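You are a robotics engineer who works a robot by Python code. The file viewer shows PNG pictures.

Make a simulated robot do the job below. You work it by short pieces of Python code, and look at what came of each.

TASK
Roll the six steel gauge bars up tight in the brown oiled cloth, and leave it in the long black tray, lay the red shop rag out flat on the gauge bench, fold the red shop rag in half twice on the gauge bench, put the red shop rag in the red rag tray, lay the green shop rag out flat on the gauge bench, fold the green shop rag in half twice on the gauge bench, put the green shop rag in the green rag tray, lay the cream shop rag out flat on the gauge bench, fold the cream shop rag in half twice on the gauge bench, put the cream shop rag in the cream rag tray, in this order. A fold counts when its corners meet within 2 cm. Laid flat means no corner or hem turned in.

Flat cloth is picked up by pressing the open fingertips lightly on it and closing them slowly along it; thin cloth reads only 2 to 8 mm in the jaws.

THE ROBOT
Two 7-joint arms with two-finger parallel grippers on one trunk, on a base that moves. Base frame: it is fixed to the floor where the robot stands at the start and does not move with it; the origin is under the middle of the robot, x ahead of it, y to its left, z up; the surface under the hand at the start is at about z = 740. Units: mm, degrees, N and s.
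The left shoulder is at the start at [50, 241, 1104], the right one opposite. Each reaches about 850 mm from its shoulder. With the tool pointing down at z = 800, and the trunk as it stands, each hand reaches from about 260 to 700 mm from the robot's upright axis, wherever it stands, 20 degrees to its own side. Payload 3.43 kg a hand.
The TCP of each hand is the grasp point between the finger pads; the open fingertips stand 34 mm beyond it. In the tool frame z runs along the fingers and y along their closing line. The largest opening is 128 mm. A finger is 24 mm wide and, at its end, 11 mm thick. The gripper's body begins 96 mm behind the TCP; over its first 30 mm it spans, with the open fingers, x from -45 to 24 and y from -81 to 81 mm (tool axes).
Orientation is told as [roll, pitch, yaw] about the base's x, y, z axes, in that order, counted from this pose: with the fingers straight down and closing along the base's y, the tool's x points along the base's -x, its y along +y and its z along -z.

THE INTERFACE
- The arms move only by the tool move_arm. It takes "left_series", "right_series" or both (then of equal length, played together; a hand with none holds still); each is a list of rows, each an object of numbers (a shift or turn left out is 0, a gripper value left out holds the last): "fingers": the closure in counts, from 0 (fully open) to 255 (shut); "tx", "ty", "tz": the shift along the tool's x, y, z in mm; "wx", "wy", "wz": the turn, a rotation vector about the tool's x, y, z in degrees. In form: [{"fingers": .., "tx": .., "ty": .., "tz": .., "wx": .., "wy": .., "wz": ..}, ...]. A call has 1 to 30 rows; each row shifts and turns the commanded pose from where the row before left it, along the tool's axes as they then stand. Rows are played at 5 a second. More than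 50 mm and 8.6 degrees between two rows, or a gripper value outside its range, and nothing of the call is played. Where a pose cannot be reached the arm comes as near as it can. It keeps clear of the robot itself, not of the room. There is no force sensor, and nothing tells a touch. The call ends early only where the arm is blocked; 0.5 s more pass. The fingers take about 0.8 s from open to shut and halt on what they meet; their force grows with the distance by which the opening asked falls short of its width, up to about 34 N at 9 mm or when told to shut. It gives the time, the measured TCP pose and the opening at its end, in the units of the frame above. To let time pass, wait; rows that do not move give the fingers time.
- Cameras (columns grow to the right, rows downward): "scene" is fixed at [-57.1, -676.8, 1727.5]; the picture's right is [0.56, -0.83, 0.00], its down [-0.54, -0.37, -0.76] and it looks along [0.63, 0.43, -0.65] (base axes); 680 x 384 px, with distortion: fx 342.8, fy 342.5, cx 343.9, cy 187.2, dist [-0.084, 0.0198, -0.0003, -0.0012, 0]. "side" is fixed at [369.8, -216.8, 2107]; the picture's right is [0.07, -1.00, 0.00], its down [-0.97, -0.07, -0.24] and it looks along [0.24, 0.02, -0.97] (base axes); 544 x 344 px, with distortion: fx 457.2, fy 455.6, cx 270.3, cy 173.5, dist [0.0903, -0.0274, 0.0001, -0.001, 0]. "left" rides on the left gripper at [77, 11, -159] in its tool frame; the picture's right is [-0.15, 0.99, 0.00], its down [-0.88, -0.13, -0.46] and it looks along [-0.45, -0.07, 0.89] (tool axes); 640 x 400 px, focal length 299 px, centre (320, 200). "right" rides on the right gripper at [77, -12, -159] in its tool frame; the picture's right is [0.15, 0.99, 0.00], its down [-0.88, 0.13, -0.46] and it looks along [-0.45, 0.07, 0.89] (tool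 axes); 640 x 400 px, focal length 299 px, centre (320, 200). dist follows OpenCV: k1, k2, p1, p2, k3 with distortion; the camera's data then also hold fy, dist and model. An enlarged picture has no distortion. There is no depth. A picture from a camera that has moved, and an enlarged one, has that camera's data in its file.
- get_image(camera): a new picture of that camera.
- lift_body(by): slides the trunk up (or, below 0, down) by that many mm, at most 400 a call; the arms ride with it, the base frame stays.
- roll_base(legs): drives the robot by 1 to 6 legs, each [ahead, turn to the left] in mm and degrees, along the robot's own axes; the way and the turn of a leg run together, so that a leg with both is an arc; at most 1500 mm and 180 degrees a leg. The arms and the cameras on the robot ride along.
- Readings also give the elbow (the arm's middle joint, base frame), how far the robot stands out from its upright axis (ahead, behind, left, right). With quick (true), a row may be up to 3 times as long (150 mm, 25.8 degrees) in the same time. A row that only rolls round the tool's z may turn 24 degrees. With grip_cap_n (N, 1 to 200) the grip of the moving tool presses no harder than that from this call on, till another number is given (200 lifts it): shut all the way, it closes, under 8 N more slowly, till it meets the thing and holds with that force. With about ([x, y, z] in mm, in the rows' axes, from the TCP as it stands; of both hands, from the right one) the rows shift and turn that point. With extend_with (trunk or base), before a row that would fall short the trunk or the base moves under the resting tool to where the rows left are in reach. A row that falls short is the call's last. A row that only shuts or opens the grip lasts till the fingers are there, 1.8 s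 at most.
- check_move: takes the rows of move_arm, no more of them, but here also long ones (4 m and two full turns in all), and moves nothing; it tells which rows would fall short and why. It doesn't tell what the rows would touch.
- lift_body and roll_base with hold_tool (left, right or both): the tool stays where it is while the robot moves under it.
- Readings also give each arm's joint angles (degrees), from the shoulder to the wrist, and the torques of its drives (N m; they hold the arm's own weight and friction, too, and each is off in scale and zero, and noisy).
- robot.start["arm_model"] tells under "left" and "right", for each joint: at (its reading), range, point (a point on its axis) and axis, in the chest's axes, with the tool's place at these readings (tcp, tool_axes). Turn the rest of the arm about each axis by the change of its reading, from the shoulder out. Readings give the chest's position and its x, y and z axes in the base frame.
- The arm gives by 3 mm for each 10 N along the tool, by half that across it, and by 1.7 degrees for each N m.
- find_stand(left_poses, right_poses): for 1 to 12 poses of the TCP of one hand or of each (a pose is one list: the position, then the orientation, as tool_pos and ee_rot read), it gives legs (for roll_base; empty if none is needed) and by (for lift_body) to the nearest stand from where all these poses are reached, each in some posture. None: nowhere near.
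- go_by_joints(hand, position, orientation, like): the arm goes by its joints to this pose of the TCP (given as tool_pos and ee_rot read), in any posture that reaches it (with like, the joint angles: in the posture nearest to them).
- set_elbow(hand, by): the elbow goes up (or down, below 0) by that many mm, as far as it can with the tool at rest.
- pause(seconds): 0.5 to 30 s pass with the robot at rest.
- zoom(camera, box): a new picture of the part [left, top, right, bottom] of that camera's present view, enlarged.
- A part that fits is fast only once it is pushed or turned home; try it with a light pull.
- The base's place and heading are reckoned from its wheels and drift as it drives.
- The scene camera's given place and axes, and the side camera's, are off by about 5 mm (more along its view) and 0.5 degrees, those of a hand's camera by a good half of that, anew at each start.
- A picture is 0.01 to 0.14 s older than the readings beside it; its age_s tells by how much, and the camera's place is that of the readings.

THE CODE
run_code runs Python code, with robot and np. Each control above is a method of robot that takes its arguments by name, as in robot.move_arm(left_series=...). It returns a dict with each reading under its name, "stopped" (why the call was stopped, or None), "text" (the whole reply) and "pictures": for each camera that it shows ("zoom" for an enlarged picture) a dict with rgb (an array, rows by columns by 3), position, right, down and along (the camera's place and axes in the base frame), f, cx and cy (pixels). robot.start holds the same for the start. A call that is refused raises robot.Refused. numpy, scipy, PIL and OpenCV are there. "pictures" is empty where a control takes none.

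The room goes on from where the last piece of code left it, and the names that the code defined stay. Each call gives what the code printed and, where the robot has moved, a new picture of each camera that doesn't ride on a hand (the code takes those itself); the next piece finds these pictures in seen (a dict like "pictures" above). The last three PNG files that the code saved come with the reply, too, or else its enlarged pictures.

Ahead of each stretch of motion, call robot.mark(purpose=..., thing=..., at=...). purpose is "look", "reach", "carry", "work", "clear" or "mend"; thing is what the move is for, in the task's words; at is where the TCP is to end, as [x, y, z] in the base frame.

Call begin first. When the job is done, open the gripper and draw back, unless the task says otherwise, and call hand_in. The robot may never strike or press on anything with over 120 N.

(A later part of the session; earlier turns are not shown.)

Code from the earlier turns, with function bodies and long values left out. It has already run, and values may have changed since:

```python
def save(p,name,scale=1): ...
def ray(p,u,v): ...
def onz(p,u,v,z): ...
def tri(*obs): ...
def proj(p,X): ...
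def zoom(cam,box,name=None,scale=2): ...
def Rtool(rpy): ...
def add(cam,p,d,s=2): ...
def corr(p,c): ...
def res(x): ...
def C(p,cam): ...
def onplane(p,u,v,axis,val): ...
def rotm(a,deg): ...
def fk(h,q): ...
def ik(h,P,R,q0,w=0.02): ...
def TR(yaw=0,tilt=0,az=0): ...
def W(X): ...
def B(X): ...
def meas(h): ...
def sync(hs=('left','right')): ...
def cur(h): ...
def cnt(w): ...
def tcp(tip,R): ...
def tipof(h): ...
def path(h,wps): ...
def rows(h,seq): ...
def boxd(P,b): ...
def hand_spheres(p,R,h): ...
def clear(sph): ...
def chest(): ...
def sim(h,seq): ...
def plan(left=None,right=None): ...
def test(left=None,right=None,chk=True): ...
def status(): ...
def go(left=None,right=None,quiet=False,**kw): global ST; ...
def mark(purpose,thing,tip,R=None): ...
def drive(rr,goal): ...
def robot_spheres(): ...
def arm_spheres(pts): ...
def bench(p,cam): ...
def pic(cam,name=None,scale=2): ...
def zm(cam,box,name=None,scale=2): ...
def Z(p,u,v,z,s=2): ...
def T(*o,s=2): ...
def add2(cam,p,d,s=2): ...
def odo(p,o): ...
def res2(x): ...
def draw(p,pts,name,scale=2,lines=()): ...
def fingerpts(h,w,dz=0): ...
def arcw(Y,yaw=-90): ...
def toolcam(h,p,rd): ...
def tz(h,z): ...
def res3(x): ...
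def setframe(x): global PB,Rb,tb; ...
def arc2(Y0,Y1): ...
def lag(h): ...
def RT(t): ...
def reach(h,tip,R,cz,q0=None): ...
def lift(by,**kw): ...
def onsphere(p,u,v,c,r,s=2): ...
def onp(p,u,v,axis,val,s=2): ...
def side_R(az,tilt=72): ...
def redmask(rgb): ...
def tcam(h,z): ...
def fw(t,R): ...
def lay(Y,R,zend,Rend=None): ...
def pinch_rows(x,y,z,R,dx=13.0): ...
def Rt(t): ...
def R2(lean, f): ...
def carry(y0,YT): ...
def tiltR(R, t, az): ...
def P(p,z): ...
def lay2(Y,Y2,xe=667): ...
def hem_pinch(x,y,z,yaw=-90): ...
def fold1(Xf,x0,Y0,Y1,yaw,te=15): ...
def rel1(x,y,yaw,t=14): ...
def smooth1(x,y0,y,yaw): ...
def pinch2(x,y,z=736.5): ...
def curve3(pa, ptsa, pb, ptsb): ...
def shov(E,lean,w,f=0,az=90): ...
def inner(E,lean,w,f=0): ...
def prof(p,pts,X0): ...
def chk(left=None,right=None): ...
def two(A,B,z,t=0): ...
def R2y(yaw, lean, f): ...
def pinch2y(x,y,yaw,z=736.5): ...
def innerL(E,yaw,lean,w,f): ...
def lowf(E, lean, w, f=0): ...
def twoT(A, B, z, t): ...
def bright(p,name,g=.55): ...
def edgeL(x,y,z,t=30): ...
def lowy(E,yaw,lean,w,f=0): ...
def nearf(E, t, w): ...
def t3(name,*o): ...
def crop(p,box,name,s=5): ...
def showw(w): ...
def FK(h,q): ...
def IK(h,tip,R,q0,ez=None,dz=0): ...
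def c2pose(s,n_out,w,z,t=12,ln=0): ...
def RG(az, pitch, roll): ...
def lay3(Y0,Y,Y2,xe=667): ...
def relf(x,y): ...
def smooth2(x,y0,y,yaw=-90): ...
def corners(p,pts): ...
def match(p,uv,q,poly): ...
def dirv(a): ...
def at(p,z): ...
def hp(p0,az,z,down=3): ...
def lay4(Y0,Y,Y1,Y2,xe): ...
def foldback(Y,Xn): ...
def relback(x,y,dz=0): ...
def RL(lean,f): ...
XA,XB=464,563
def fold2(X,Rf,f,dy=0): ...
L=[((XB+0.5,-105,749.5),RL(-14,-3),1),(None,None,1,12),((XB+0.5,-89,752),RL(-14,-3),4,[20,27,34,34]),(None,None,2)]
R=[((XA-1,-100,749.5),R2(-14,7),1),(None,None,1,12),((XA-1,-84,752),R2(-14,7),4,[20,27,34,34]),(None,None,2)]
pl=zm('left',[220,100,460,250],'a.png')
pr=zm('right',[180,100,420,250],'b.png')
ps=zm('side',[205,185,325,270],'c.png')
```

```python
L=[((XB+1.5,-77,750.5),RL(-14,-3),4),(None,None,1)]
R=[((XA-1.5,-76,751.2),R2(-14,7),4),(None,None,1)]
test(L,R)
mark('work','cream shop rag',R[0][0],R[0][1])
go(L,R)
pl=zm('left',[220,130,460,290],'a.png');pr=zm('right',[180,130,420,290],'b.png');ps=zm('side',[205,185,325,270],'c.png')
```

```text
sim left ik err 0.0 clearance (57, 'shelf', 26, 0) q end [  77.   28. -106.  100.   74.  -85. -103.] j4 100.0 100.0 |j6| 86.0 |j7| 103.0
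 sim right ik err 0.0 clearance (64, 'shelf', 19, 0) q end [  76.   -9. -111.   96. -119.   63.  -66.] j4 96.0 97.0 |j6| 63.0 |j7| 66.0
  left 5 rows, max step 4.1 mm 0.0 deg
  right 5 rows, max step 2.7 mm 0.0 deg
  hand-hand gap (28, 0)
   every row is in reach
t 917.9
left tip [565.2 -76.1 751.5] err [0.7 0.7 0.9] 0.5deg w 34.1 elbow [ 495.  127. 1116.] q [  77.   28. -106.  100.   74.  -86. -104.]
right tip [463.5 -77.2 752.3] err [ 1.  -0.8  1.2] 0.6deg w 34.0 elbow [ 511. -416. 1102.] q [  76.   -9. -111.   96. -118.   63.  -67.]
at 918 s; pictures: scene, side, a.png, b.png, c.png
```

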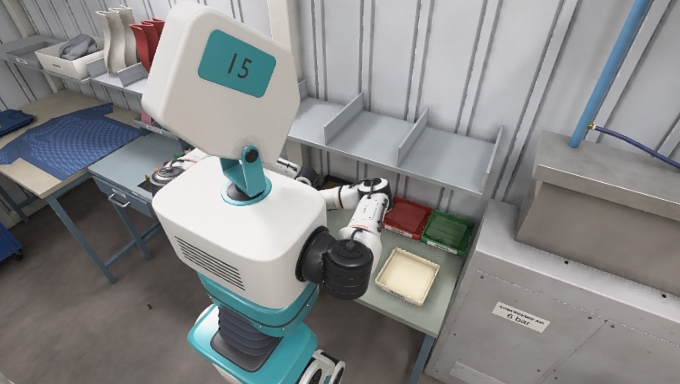

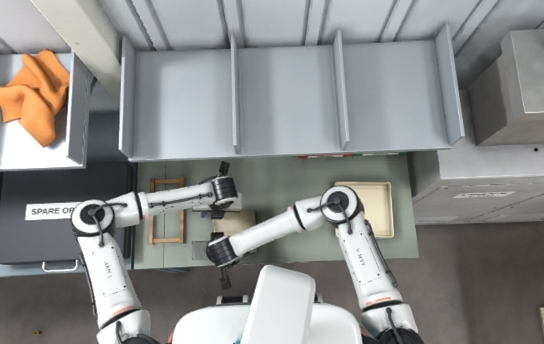

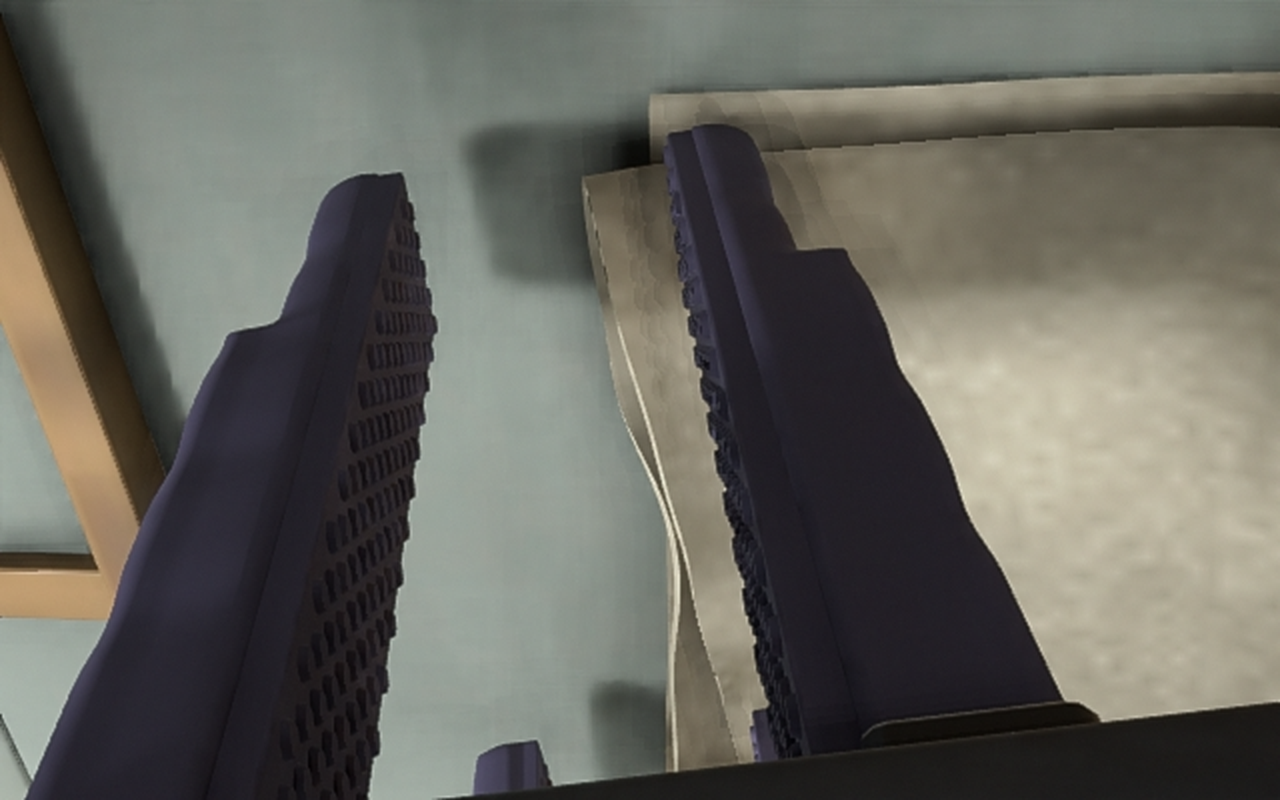

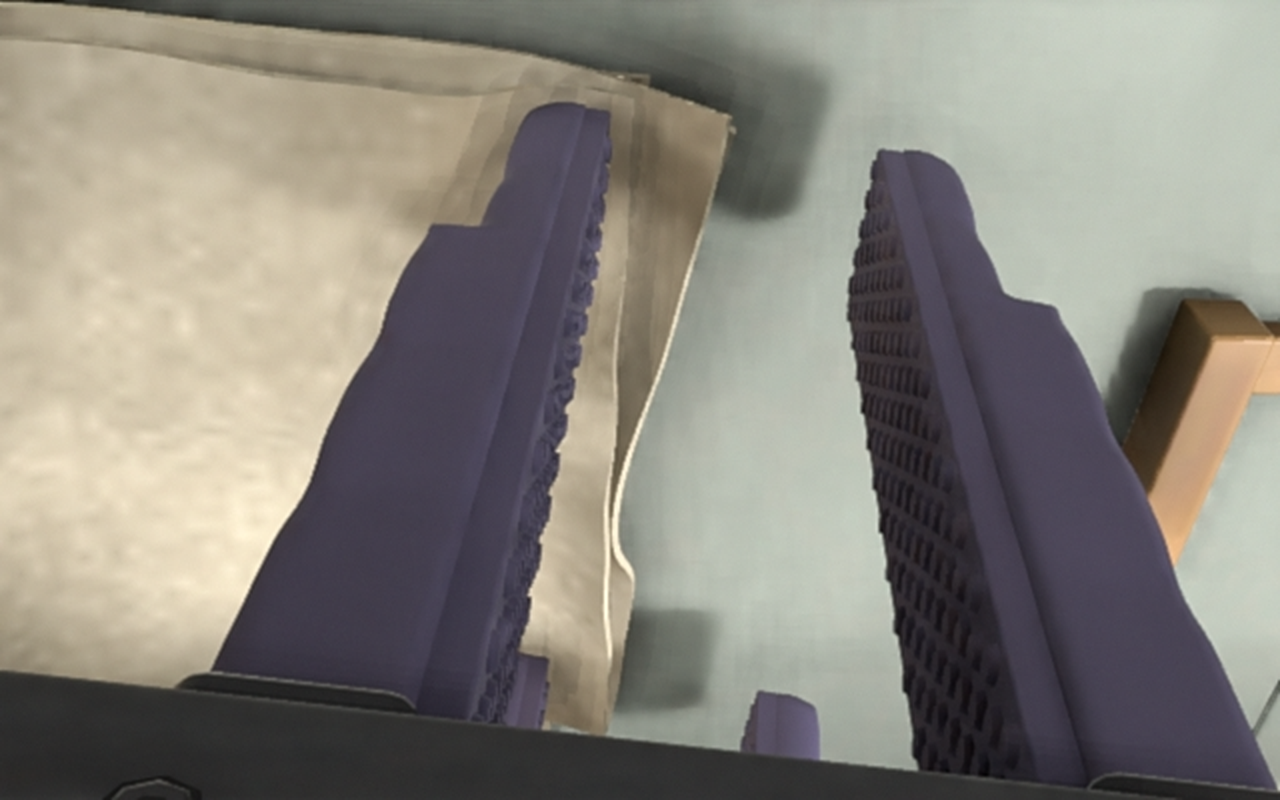

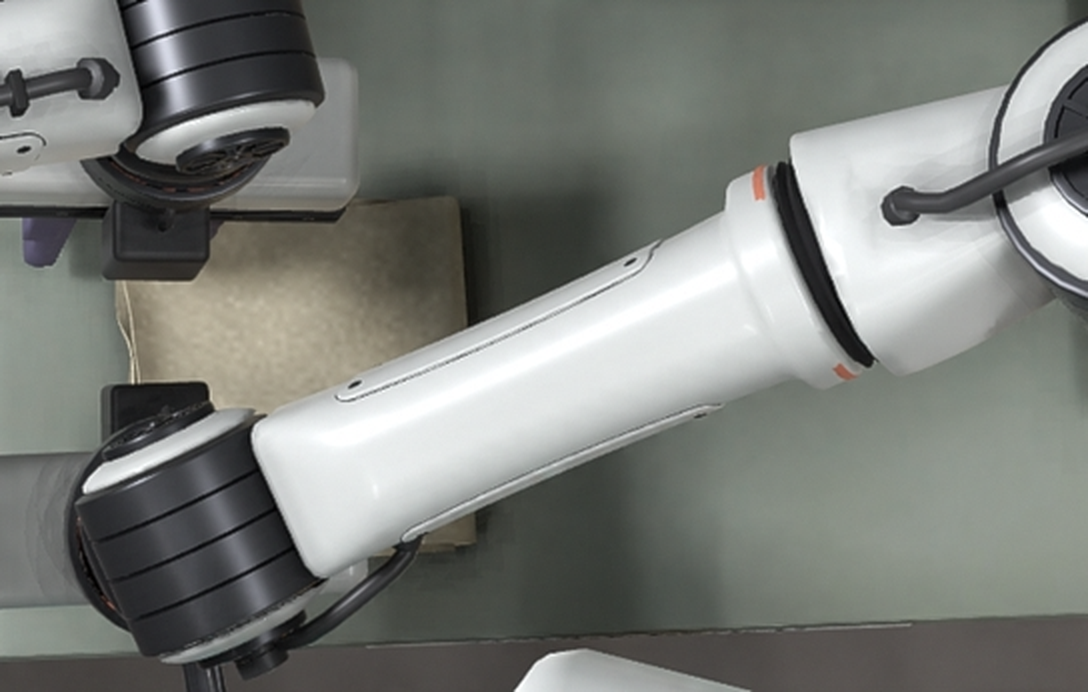

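```python
corners(pl,{'farLow':(650,96,742),'farUp':(583,178,752)})
corners(pr,{'L1':(649,75,741),'L2':(735,128,744),'L3':(730,115,748),'L4':(633,97,749)})
corners(ps,{'spine far':(457,200,746),'spine near':(476,540,746)})
p2=zm('right',[290,130,350,170],'b.png');p3=zm('right',[110,115,190,165],'c.png');pp=pic('right','a.png')
```

```text
farLow [580.7 -90.2 742. ] farUp [573.7 -82.  752. ] 
L1 [451.6 -88.9 741. ] L2 [457.2 -76.5 744. ] L3 [453.4 -78.8 748. ] L4 [451.2 -92.5 749. ] 
spine far [ 574.9 -208.1  746. ] spine near [ 449.1 -211.6  746. ]
at 918 s; pictures: b.png, c.png, a.png
```

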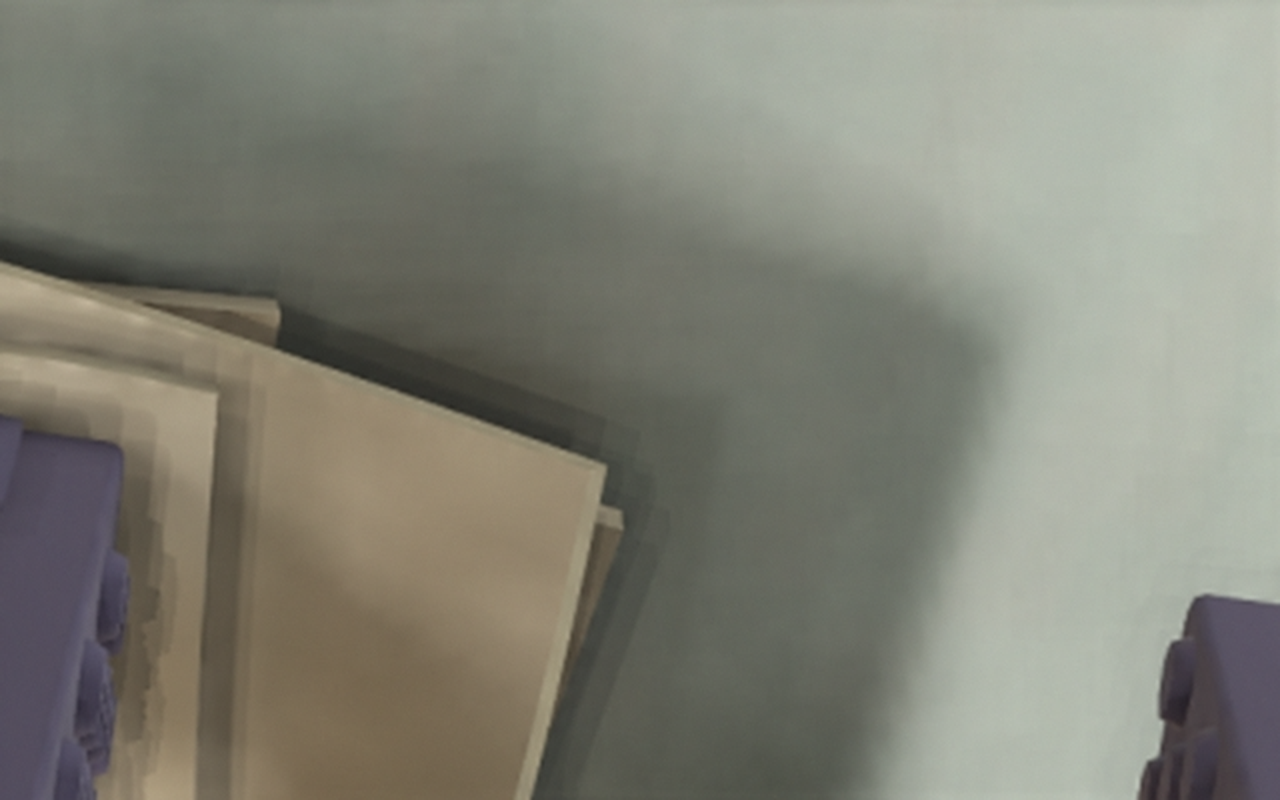

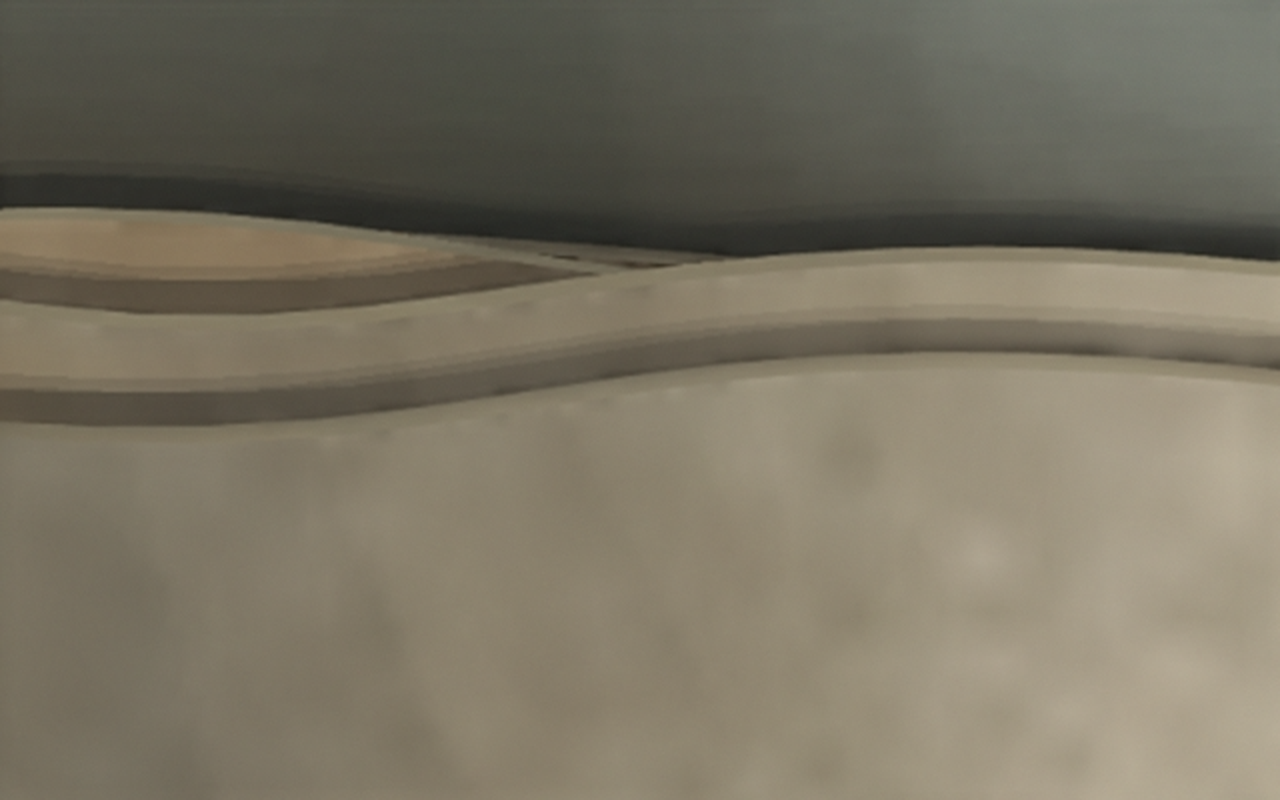

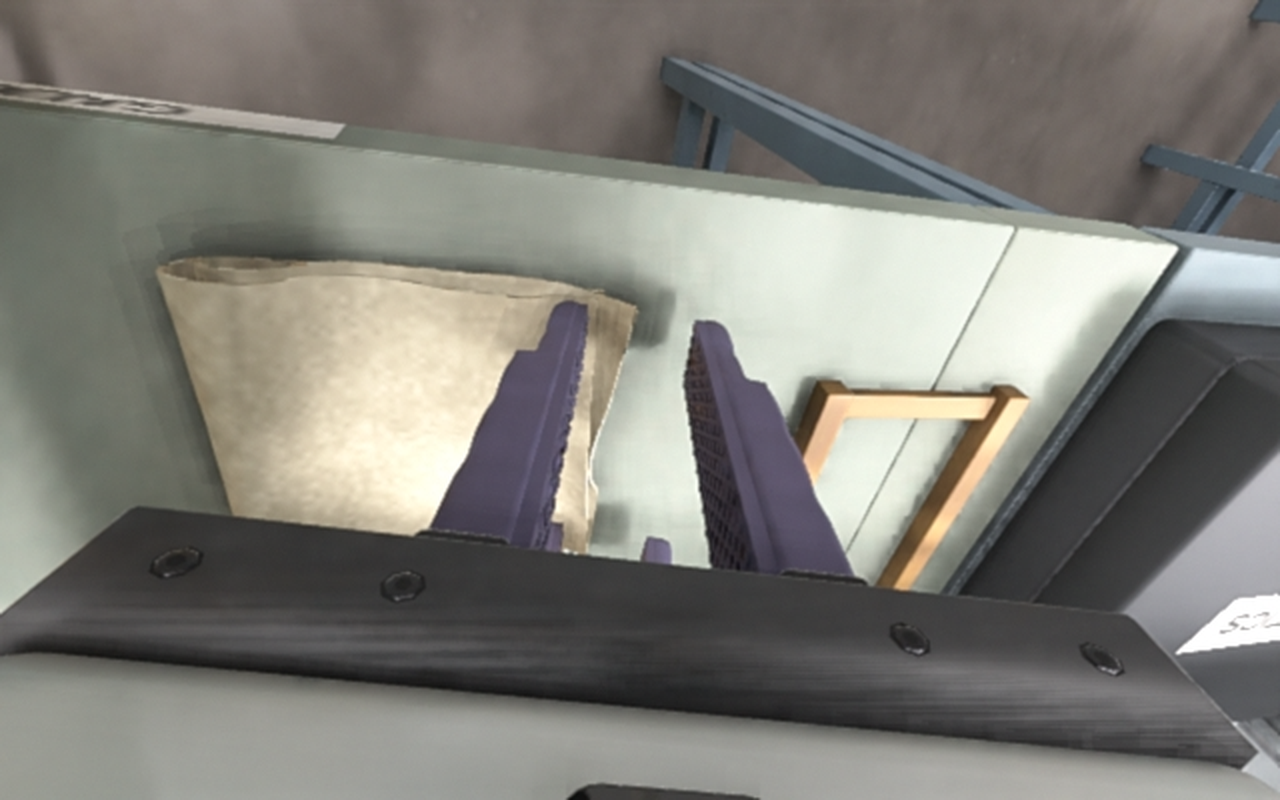

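```python
L=[((XB+5.5,-84,750.5),RL(-14,-3),4),(None,None,1)]
R=[((XA+1,-71,752.0),R2(-14,7),4),(None,None,1)]
test(L,R)
mark('work','cream shop rag',R[0][0],R[0][1])
go(L,R)
pl=zm('left',[220,130,460,290],'a.png');pr=zm('right',[180,130,420,290],'b.png');ps=zm('side',[205,185,325,270],'c.png')
```

```text
sim left ik err 0.0 clearance (55, 'shelf', 26, 2) q end [  77.   27. -105.   99.   74.  -86. -104.] j4 99.0 100.0 |j6| 86.0 |j7| 104.0
 sim right ik err 0.0 clearance (66, 'shelf', 19, 0) q end [  76.  -10. -111.   95. -119.   63.  -67.] j4 95.0 96.0 |j6| 63.0 |j7| 67.0
  left 5 rows, max step 2.7 mm 0.0 deg
  right 5 rows, max step 1.9 mm 0.0 deg
  hand-hand gap (29, 0)
   every row is in reach
t 919.0
left tip [568.1 -82.9 751.2] err [-0.4  0.8  0.6] 0.6deg w 34.1 elbow [ 497.  123. 1111.] q [  77.   27. -105.   98.   74.  -86. -104.]
right tip [465.7 -71.6 752.4] err [ 0.8 -0.4  0.5] 0.6deg w 34.0 elbow [ 512. -412. 1105.] q [  76.  -10. -111.   94. -118.   63.  -68.]
at 919 s; pictures: scene, side, a.png, b.png, c.png
```

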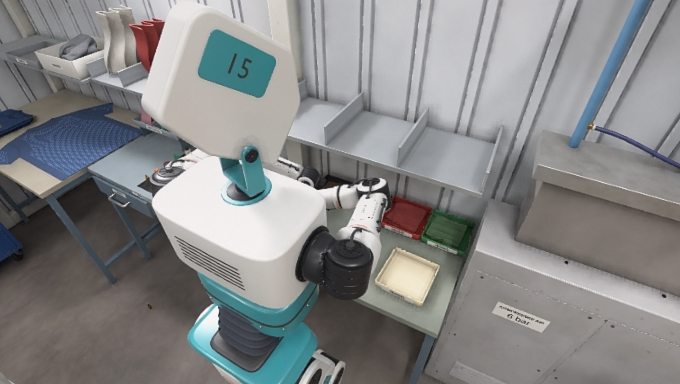

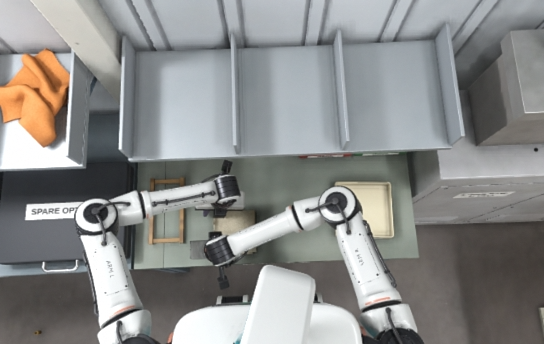

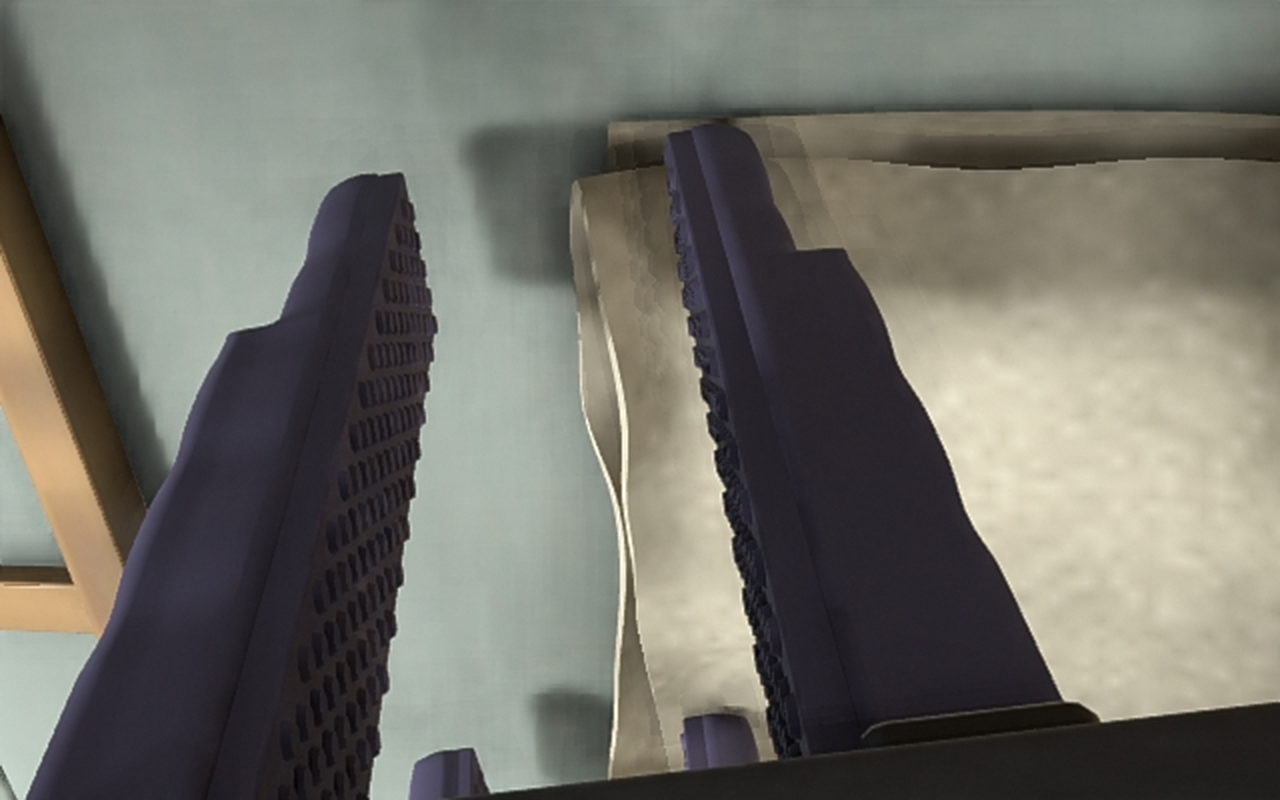

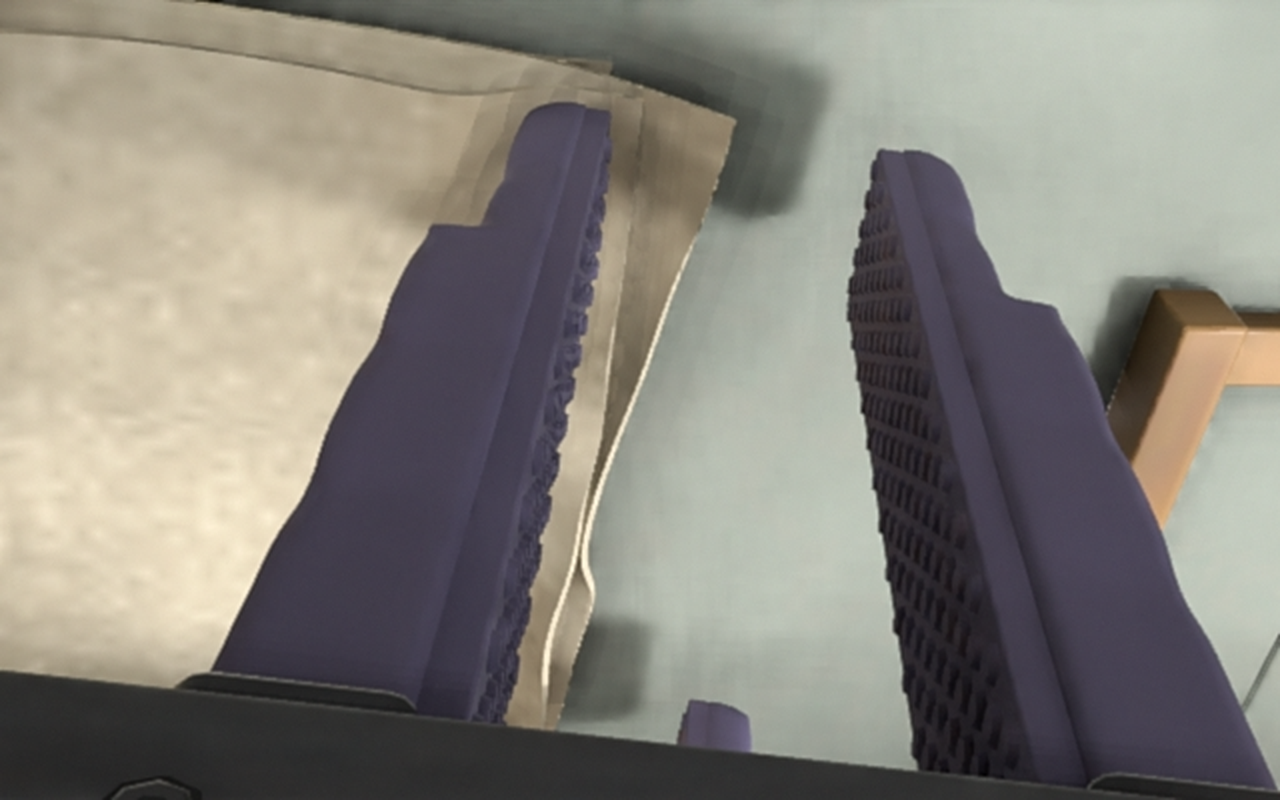

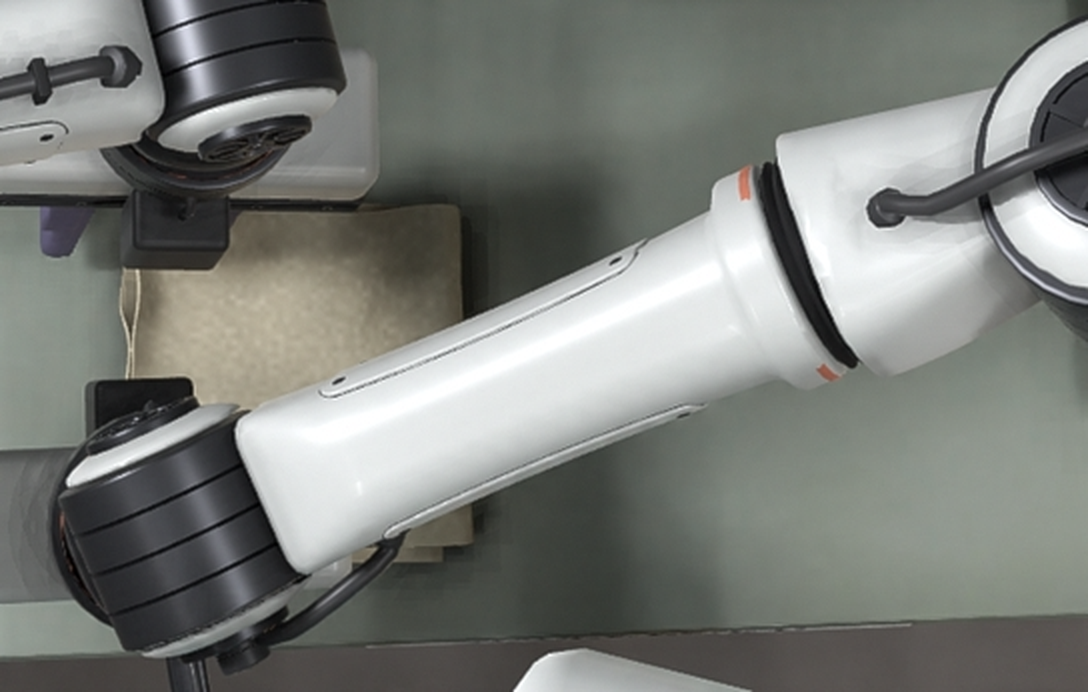

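```python
corners(pl,{'farLow':(608,123,742),'farUp':(574,182,752)})
corners(pr,{'L1':(611,62,741),'L3':(736,122,748),'L4':(643,98,749)})
p2=zm('right',[50,105,170,180],'b.png');p3=zm('side',[240,240,264,258],'c.png');pp=pic('right','a.png')
```

```text
farLow [579.7 -91.6 742. ] farUp [575.7 -88.4 752. ] 
L1 [452.8 -88.4 741. ] L3 [457.2 -71.7 748. ] L4 [454.  -85.1 749. ]
at 919 s; pictures: b.png, c.png, a.png
```

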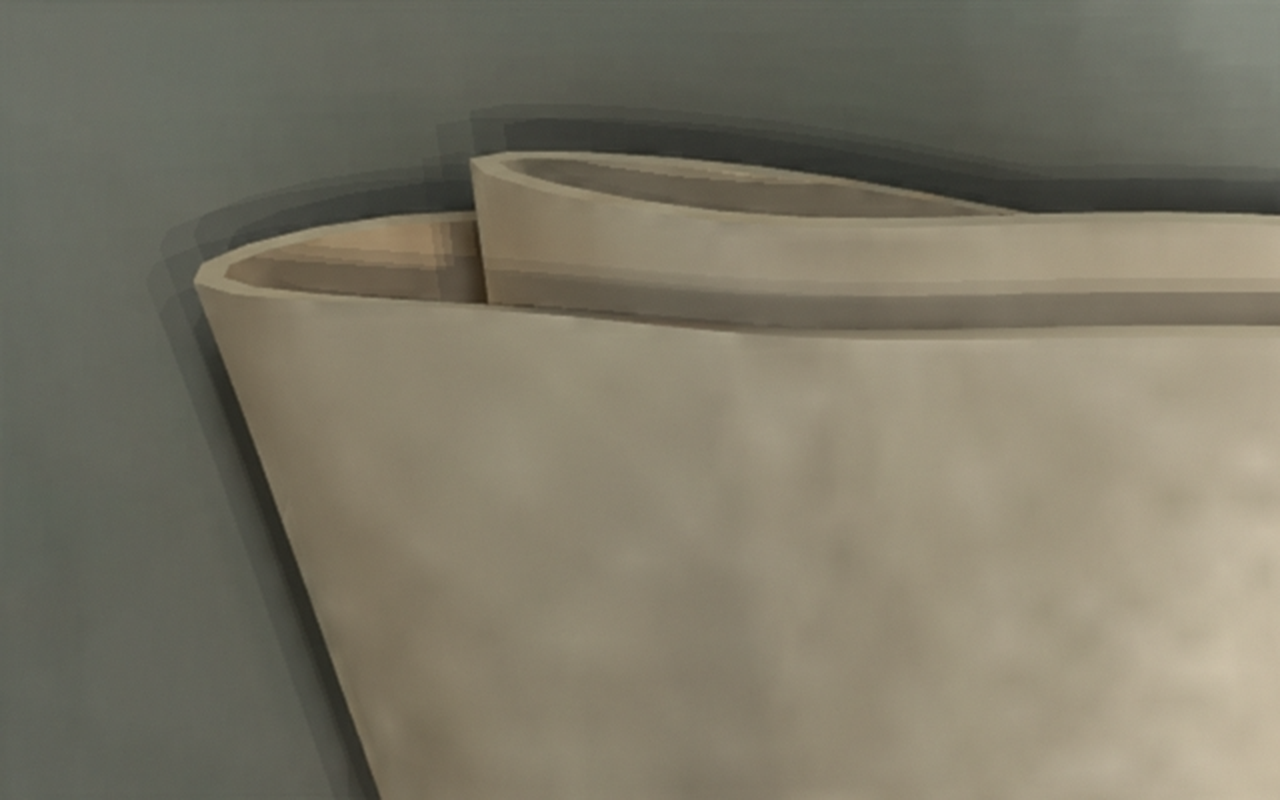

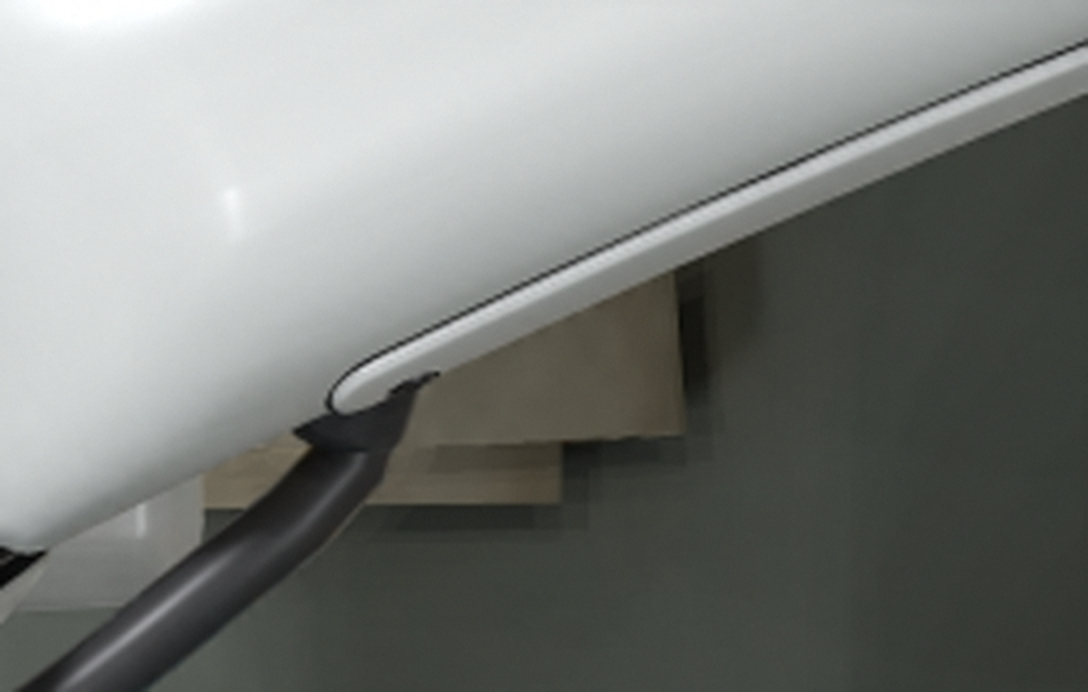

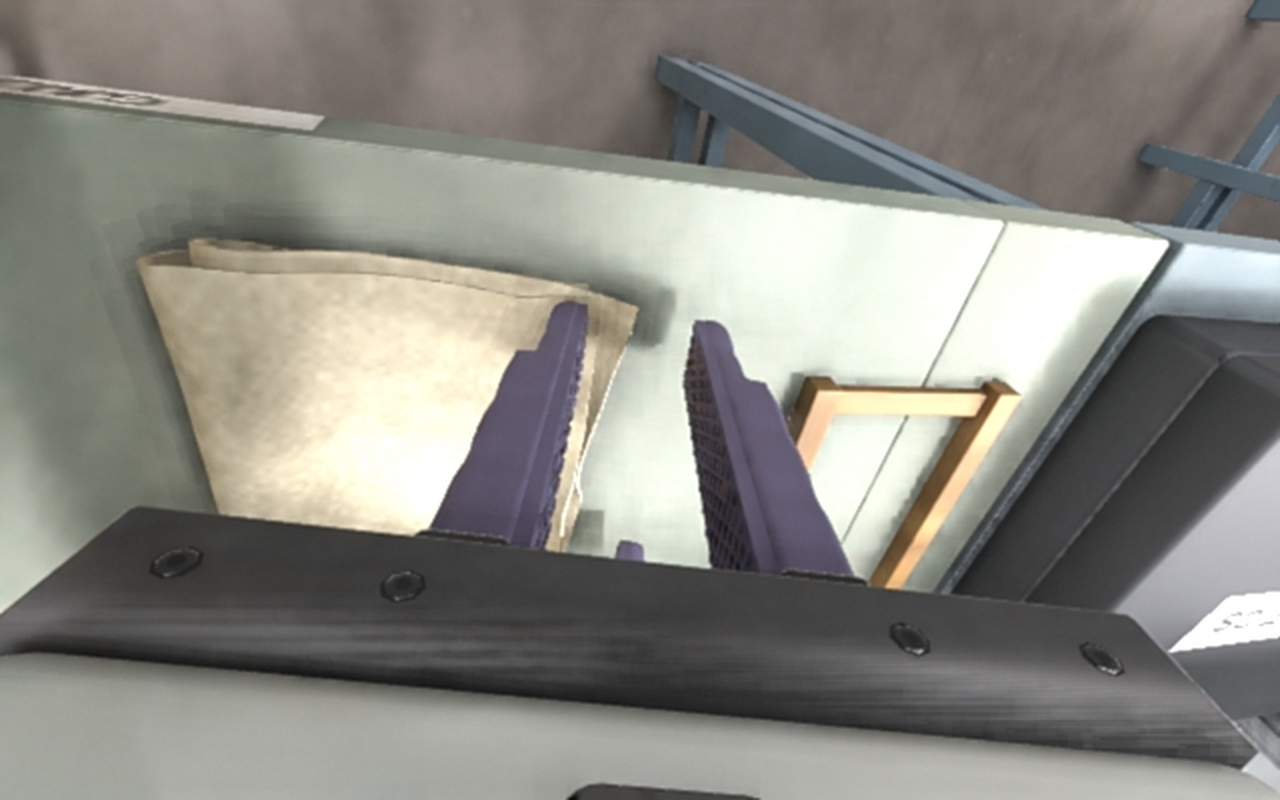

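```python
a=t3('inner apex',(p2,472,160),(p3,561,502));b=t3('outer apex',(p2,196,275),(p3,685,434))
for z in (745,748,751):
    corners(p2,{'in':(472,160,z),'out':(196,275,z),'L3a':(760,216,z),'L4a':(800,334,z),'L3b':(1200,214,z),'L4b':(1200,326,z)})
corners(p2,{'L2a':(600,152,743),'L2b':(900,190,743),'L1':(440,213,741)})
corners(p3,{'in':(561,502,747),'L3':(220,508,748),'L4':(450,442,750),'out':(685,434,747)})
corners(pp,{'L3':(350,251,746),'L4':(350,272,748),'L3':(450,262,746),'L4':(450,283,748)})
```

```text
inner apex [ 442.4 -198.8  751.8] [1. 1.]
outer apex [ 448.1 -210.5  754.9] [1.1 1.1]
in [ 446.1 -201.1  745. ] out [ 453.5 -214.8  745. ] L3a [ 448.  -188.4  745. ] L4a [ 454.6 -187.7  745. ] L3b [ 446.  -167.2  745. ] L4b [ 452.6 -167.9  745. ] 
in [ 444.9 -199.8  748. ] out [ 452.2 -213.3  748. ] L3a [ 446.7 -187.4  748. ] L4a [ 453.2 -186.7  748. ] L3b [ 444.8 -166.5  748. ] L4b [ 451.2 -167.2  748. ] 
in [ 443.6 -198.6  751. ] out [ 450.8 -211.9  751. ] L3a [ 445.5 -186.4  751. ] L4a [ 451.8 -185.6  751. ] L3b [ 443.5 -165.8  751. ] L4b [ 449.9 -166.5  751. ] 
L2a [ 446. -196.  743.] L2b [ 446.8 -182.2  743. ] L1 [ 450.9 -204.8  741. ] 
in [ 442.  -199.2  747. ] L3 [ 442.6 -167.6  748. ] L4 [ 447.7 -189.2  750. ] out [ 447.8 -210.9  747. ] 
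L3 [ 446.3 -132.6  746. ] L4 [ 452.3 -132.6  748. ]
at 919 s; pictures: none, as the robot has not moved
```

```python
def AB(EA,EB,f=0):
    EA=np.array(EA,float);EB=np.array(EB,float);d=EB-EA;w=np.linalg.norm(d)
    return (EA+EB)/2,R2y(-np.degrees(np.arctan2(d[0],d[1])),-np.degrees(np.arcsin(d[2]/w)),f),w
c,Rr,w=AB((437,-181,754),(456,-101,758.5),1)
print(c,w,Rr[:,1])
R=[((465,-72,760),R2(-13,7),2),((c[0]+5,c[1]+18,763),R2y(-9,-6,3),4,[50,65,w,w]),(c,Rr,3)]
test(None,R)
```

```text
[ 446.5 -141.   756.2] 82.34834546000302 [0.2 1.  0.1]
 sim right ik err 0.0 clearance (60, 'shelf', 19, 6) q end [  77.   -6. -109.   99. -109.   73.  -57.] j4 95.0 100.0 |j6| 73.0 |j7| 67.0
  right 9 rows, max step 16.2 mm 3.1 deg
  hand-hand gap (32, 0)
   every row is in reach
at 919 s; pictures: scene, side
```

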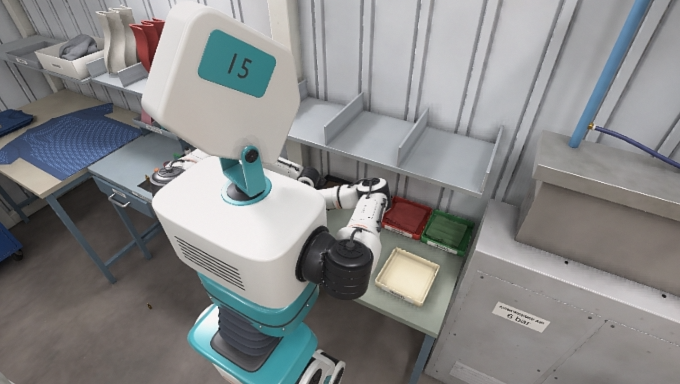

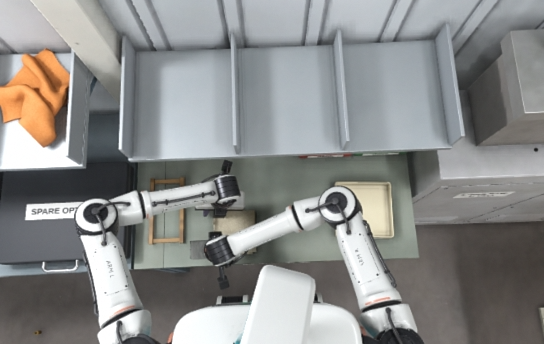

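```python
mark('mend','cream shop rag',c,Rr)
go(None,R)
pr=zm('right',[180,110,460,260],'a.png');p2=zm('right',[210,115,290,175],'b.png');p3=zm('right',[350,135,430,195],'c.png')
```

```text
t 921.2
left tip [568.  -82.7 751.2] err [-0.4  1.   0.6] 0.5deg w 34.1 elbow [ 497.  123. 1111.] q [  77.   27. -105.   99.   74.  -86. -104.]
right tip [ 448.  -141.1  755.2] err [ 1.6 -0.1 -1. ] 0.1deg w 82.5 elbow [ 516. -435. 1109.] q [  77.   -6. -109.   99. -109.   73.  -57.]
at 921 s; pictures: scene, side, a.png, b.png, c.png
```

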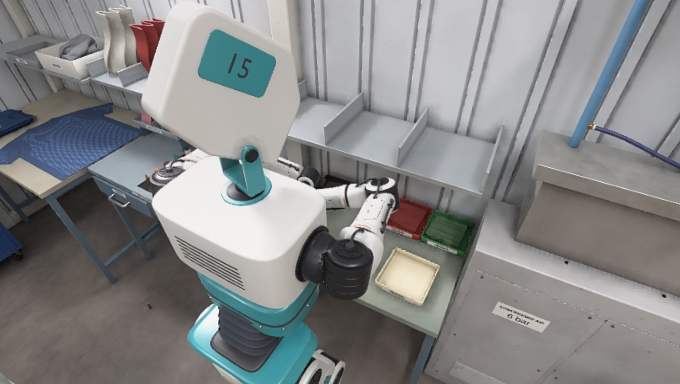

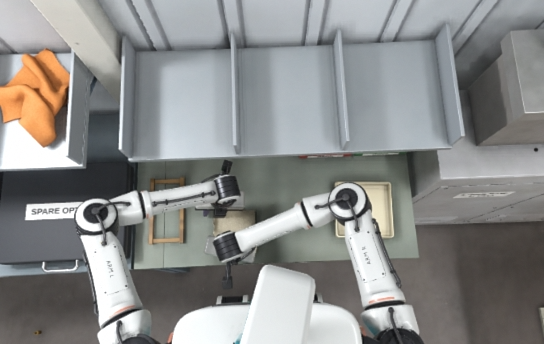

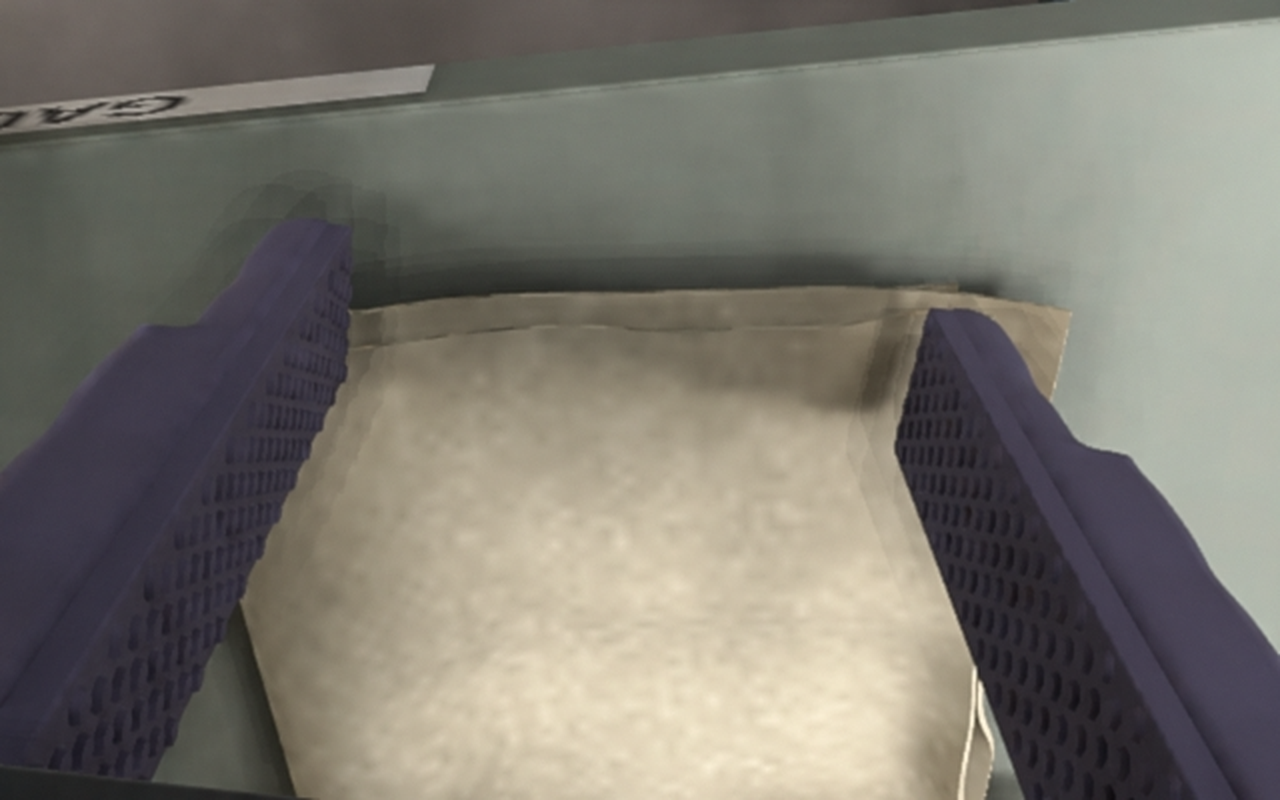

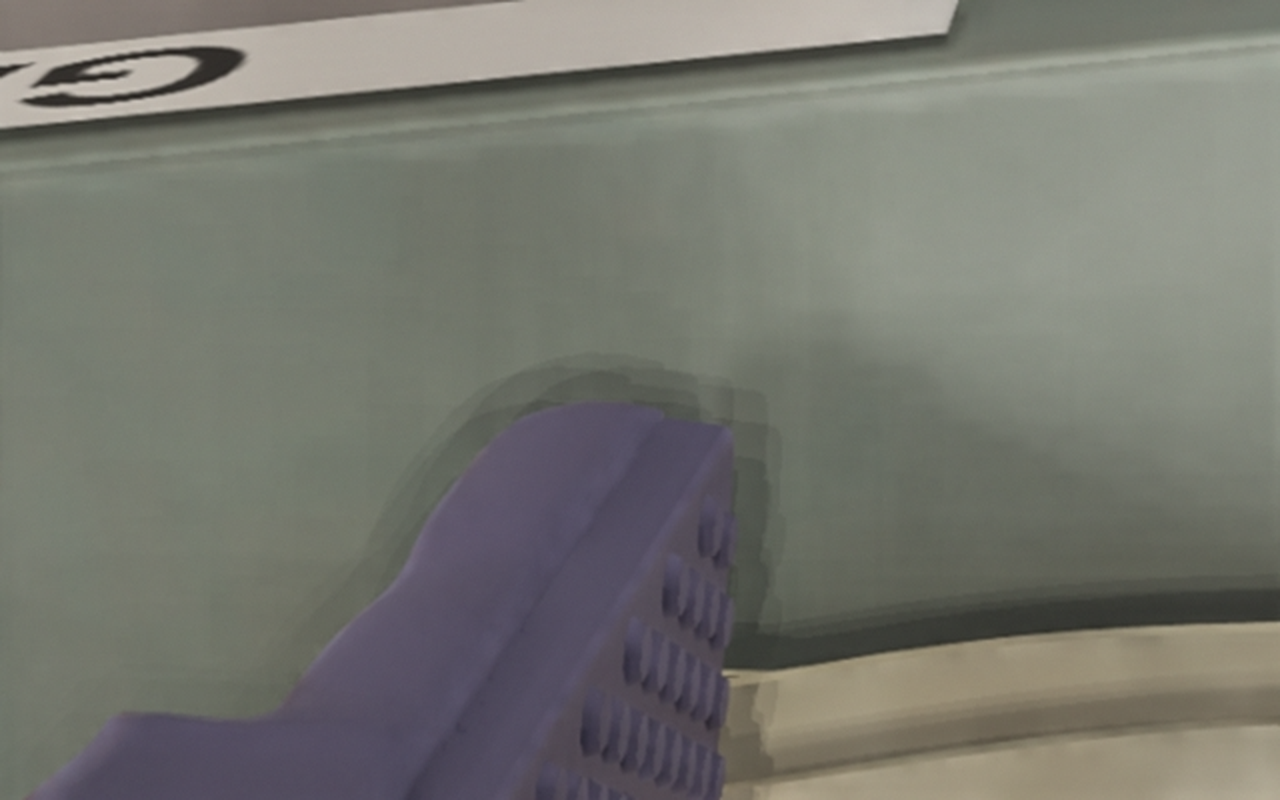

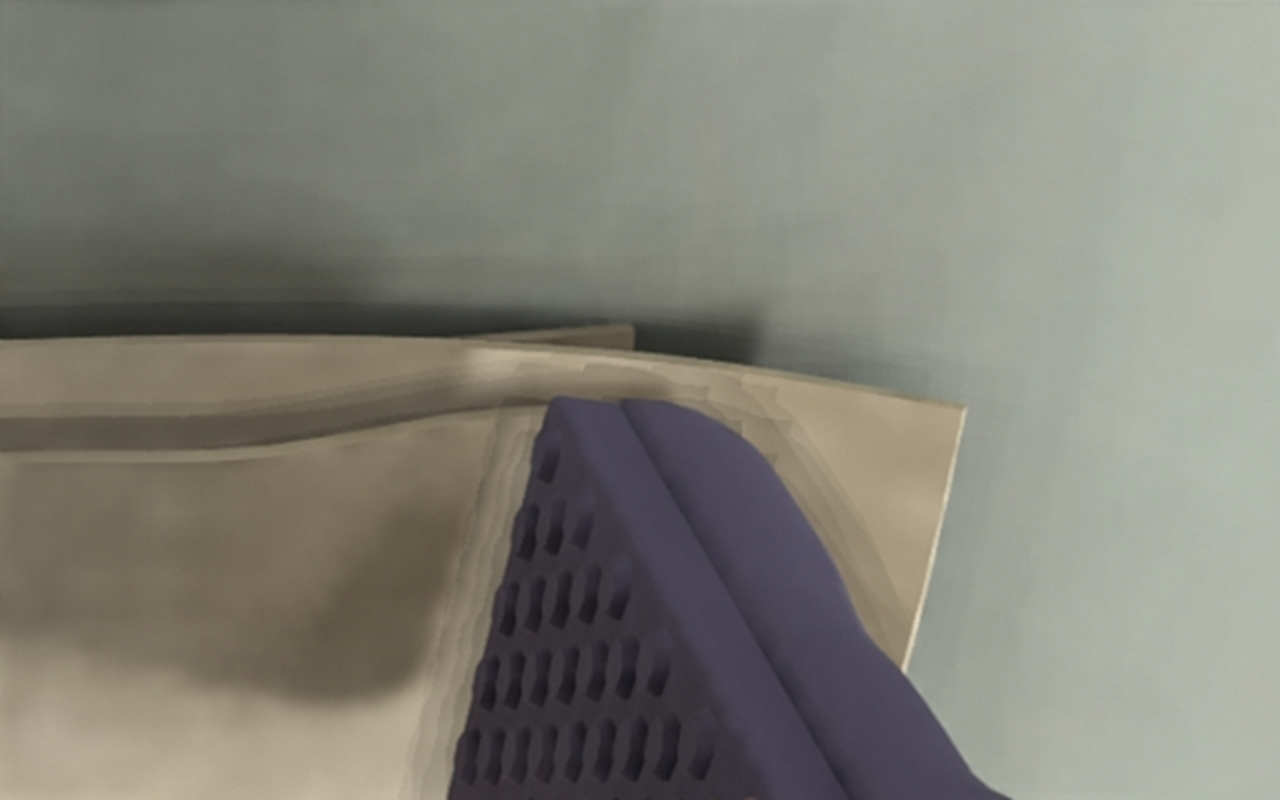

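```python
corners(pr,{'A-':(350,228,753),'A+':(345,378,753),'B-':(932,310,757.5),'B+':(896,448,757.5)})
for z in (747,749,751): corners(pr,{'L3':(355,311,z),'L4':(352,350,z+2),'L3m':(480,295,z-2),'L4m':(520,327,z)})
corners(pr,{'L1':(957,284,741),'L3c':(1072,312,747),'L4e':(900,313,749)})
pl=zm('left',[280,200,480,300],'a.png');ps=zm('side',[225,235,265,262],'b.png')
```

```text
A- [ 428.5 -180.6  753. ] A+ [ 451.7 -185.8  753. ] B- [448.5 -97.3 757.5] B+ [ 471.1 -102.6  757.5] 
L3 [ 443.4 -183.5  747. ] L4 [ 448.9 -184.7  749. ] L3m [ 443.7 -164.4  745. ] L4m [ 448.8 -158.8  747. ] 
L3 [ 442.7 -183.1  749. ] L4 [ 448.1 -184.3  751. ] L3m [ 442.9 -164.2  747. ] L4m [ 448.  -158.7  749. ] 
L3 [ 441.9 -182.7  751. ] L4 [ 447.3 -183.9  753. ] L3m [ 442.2 -164.   749. ] L4m [ 447.2 -158.5  751. ] 
L1 [451.6 -89.2 741. ] L3c [455.8 -72.5 747. ] L4e [ 452.1 -100.1  749. ]
at 921 s; pictures: a.png, b.png
```

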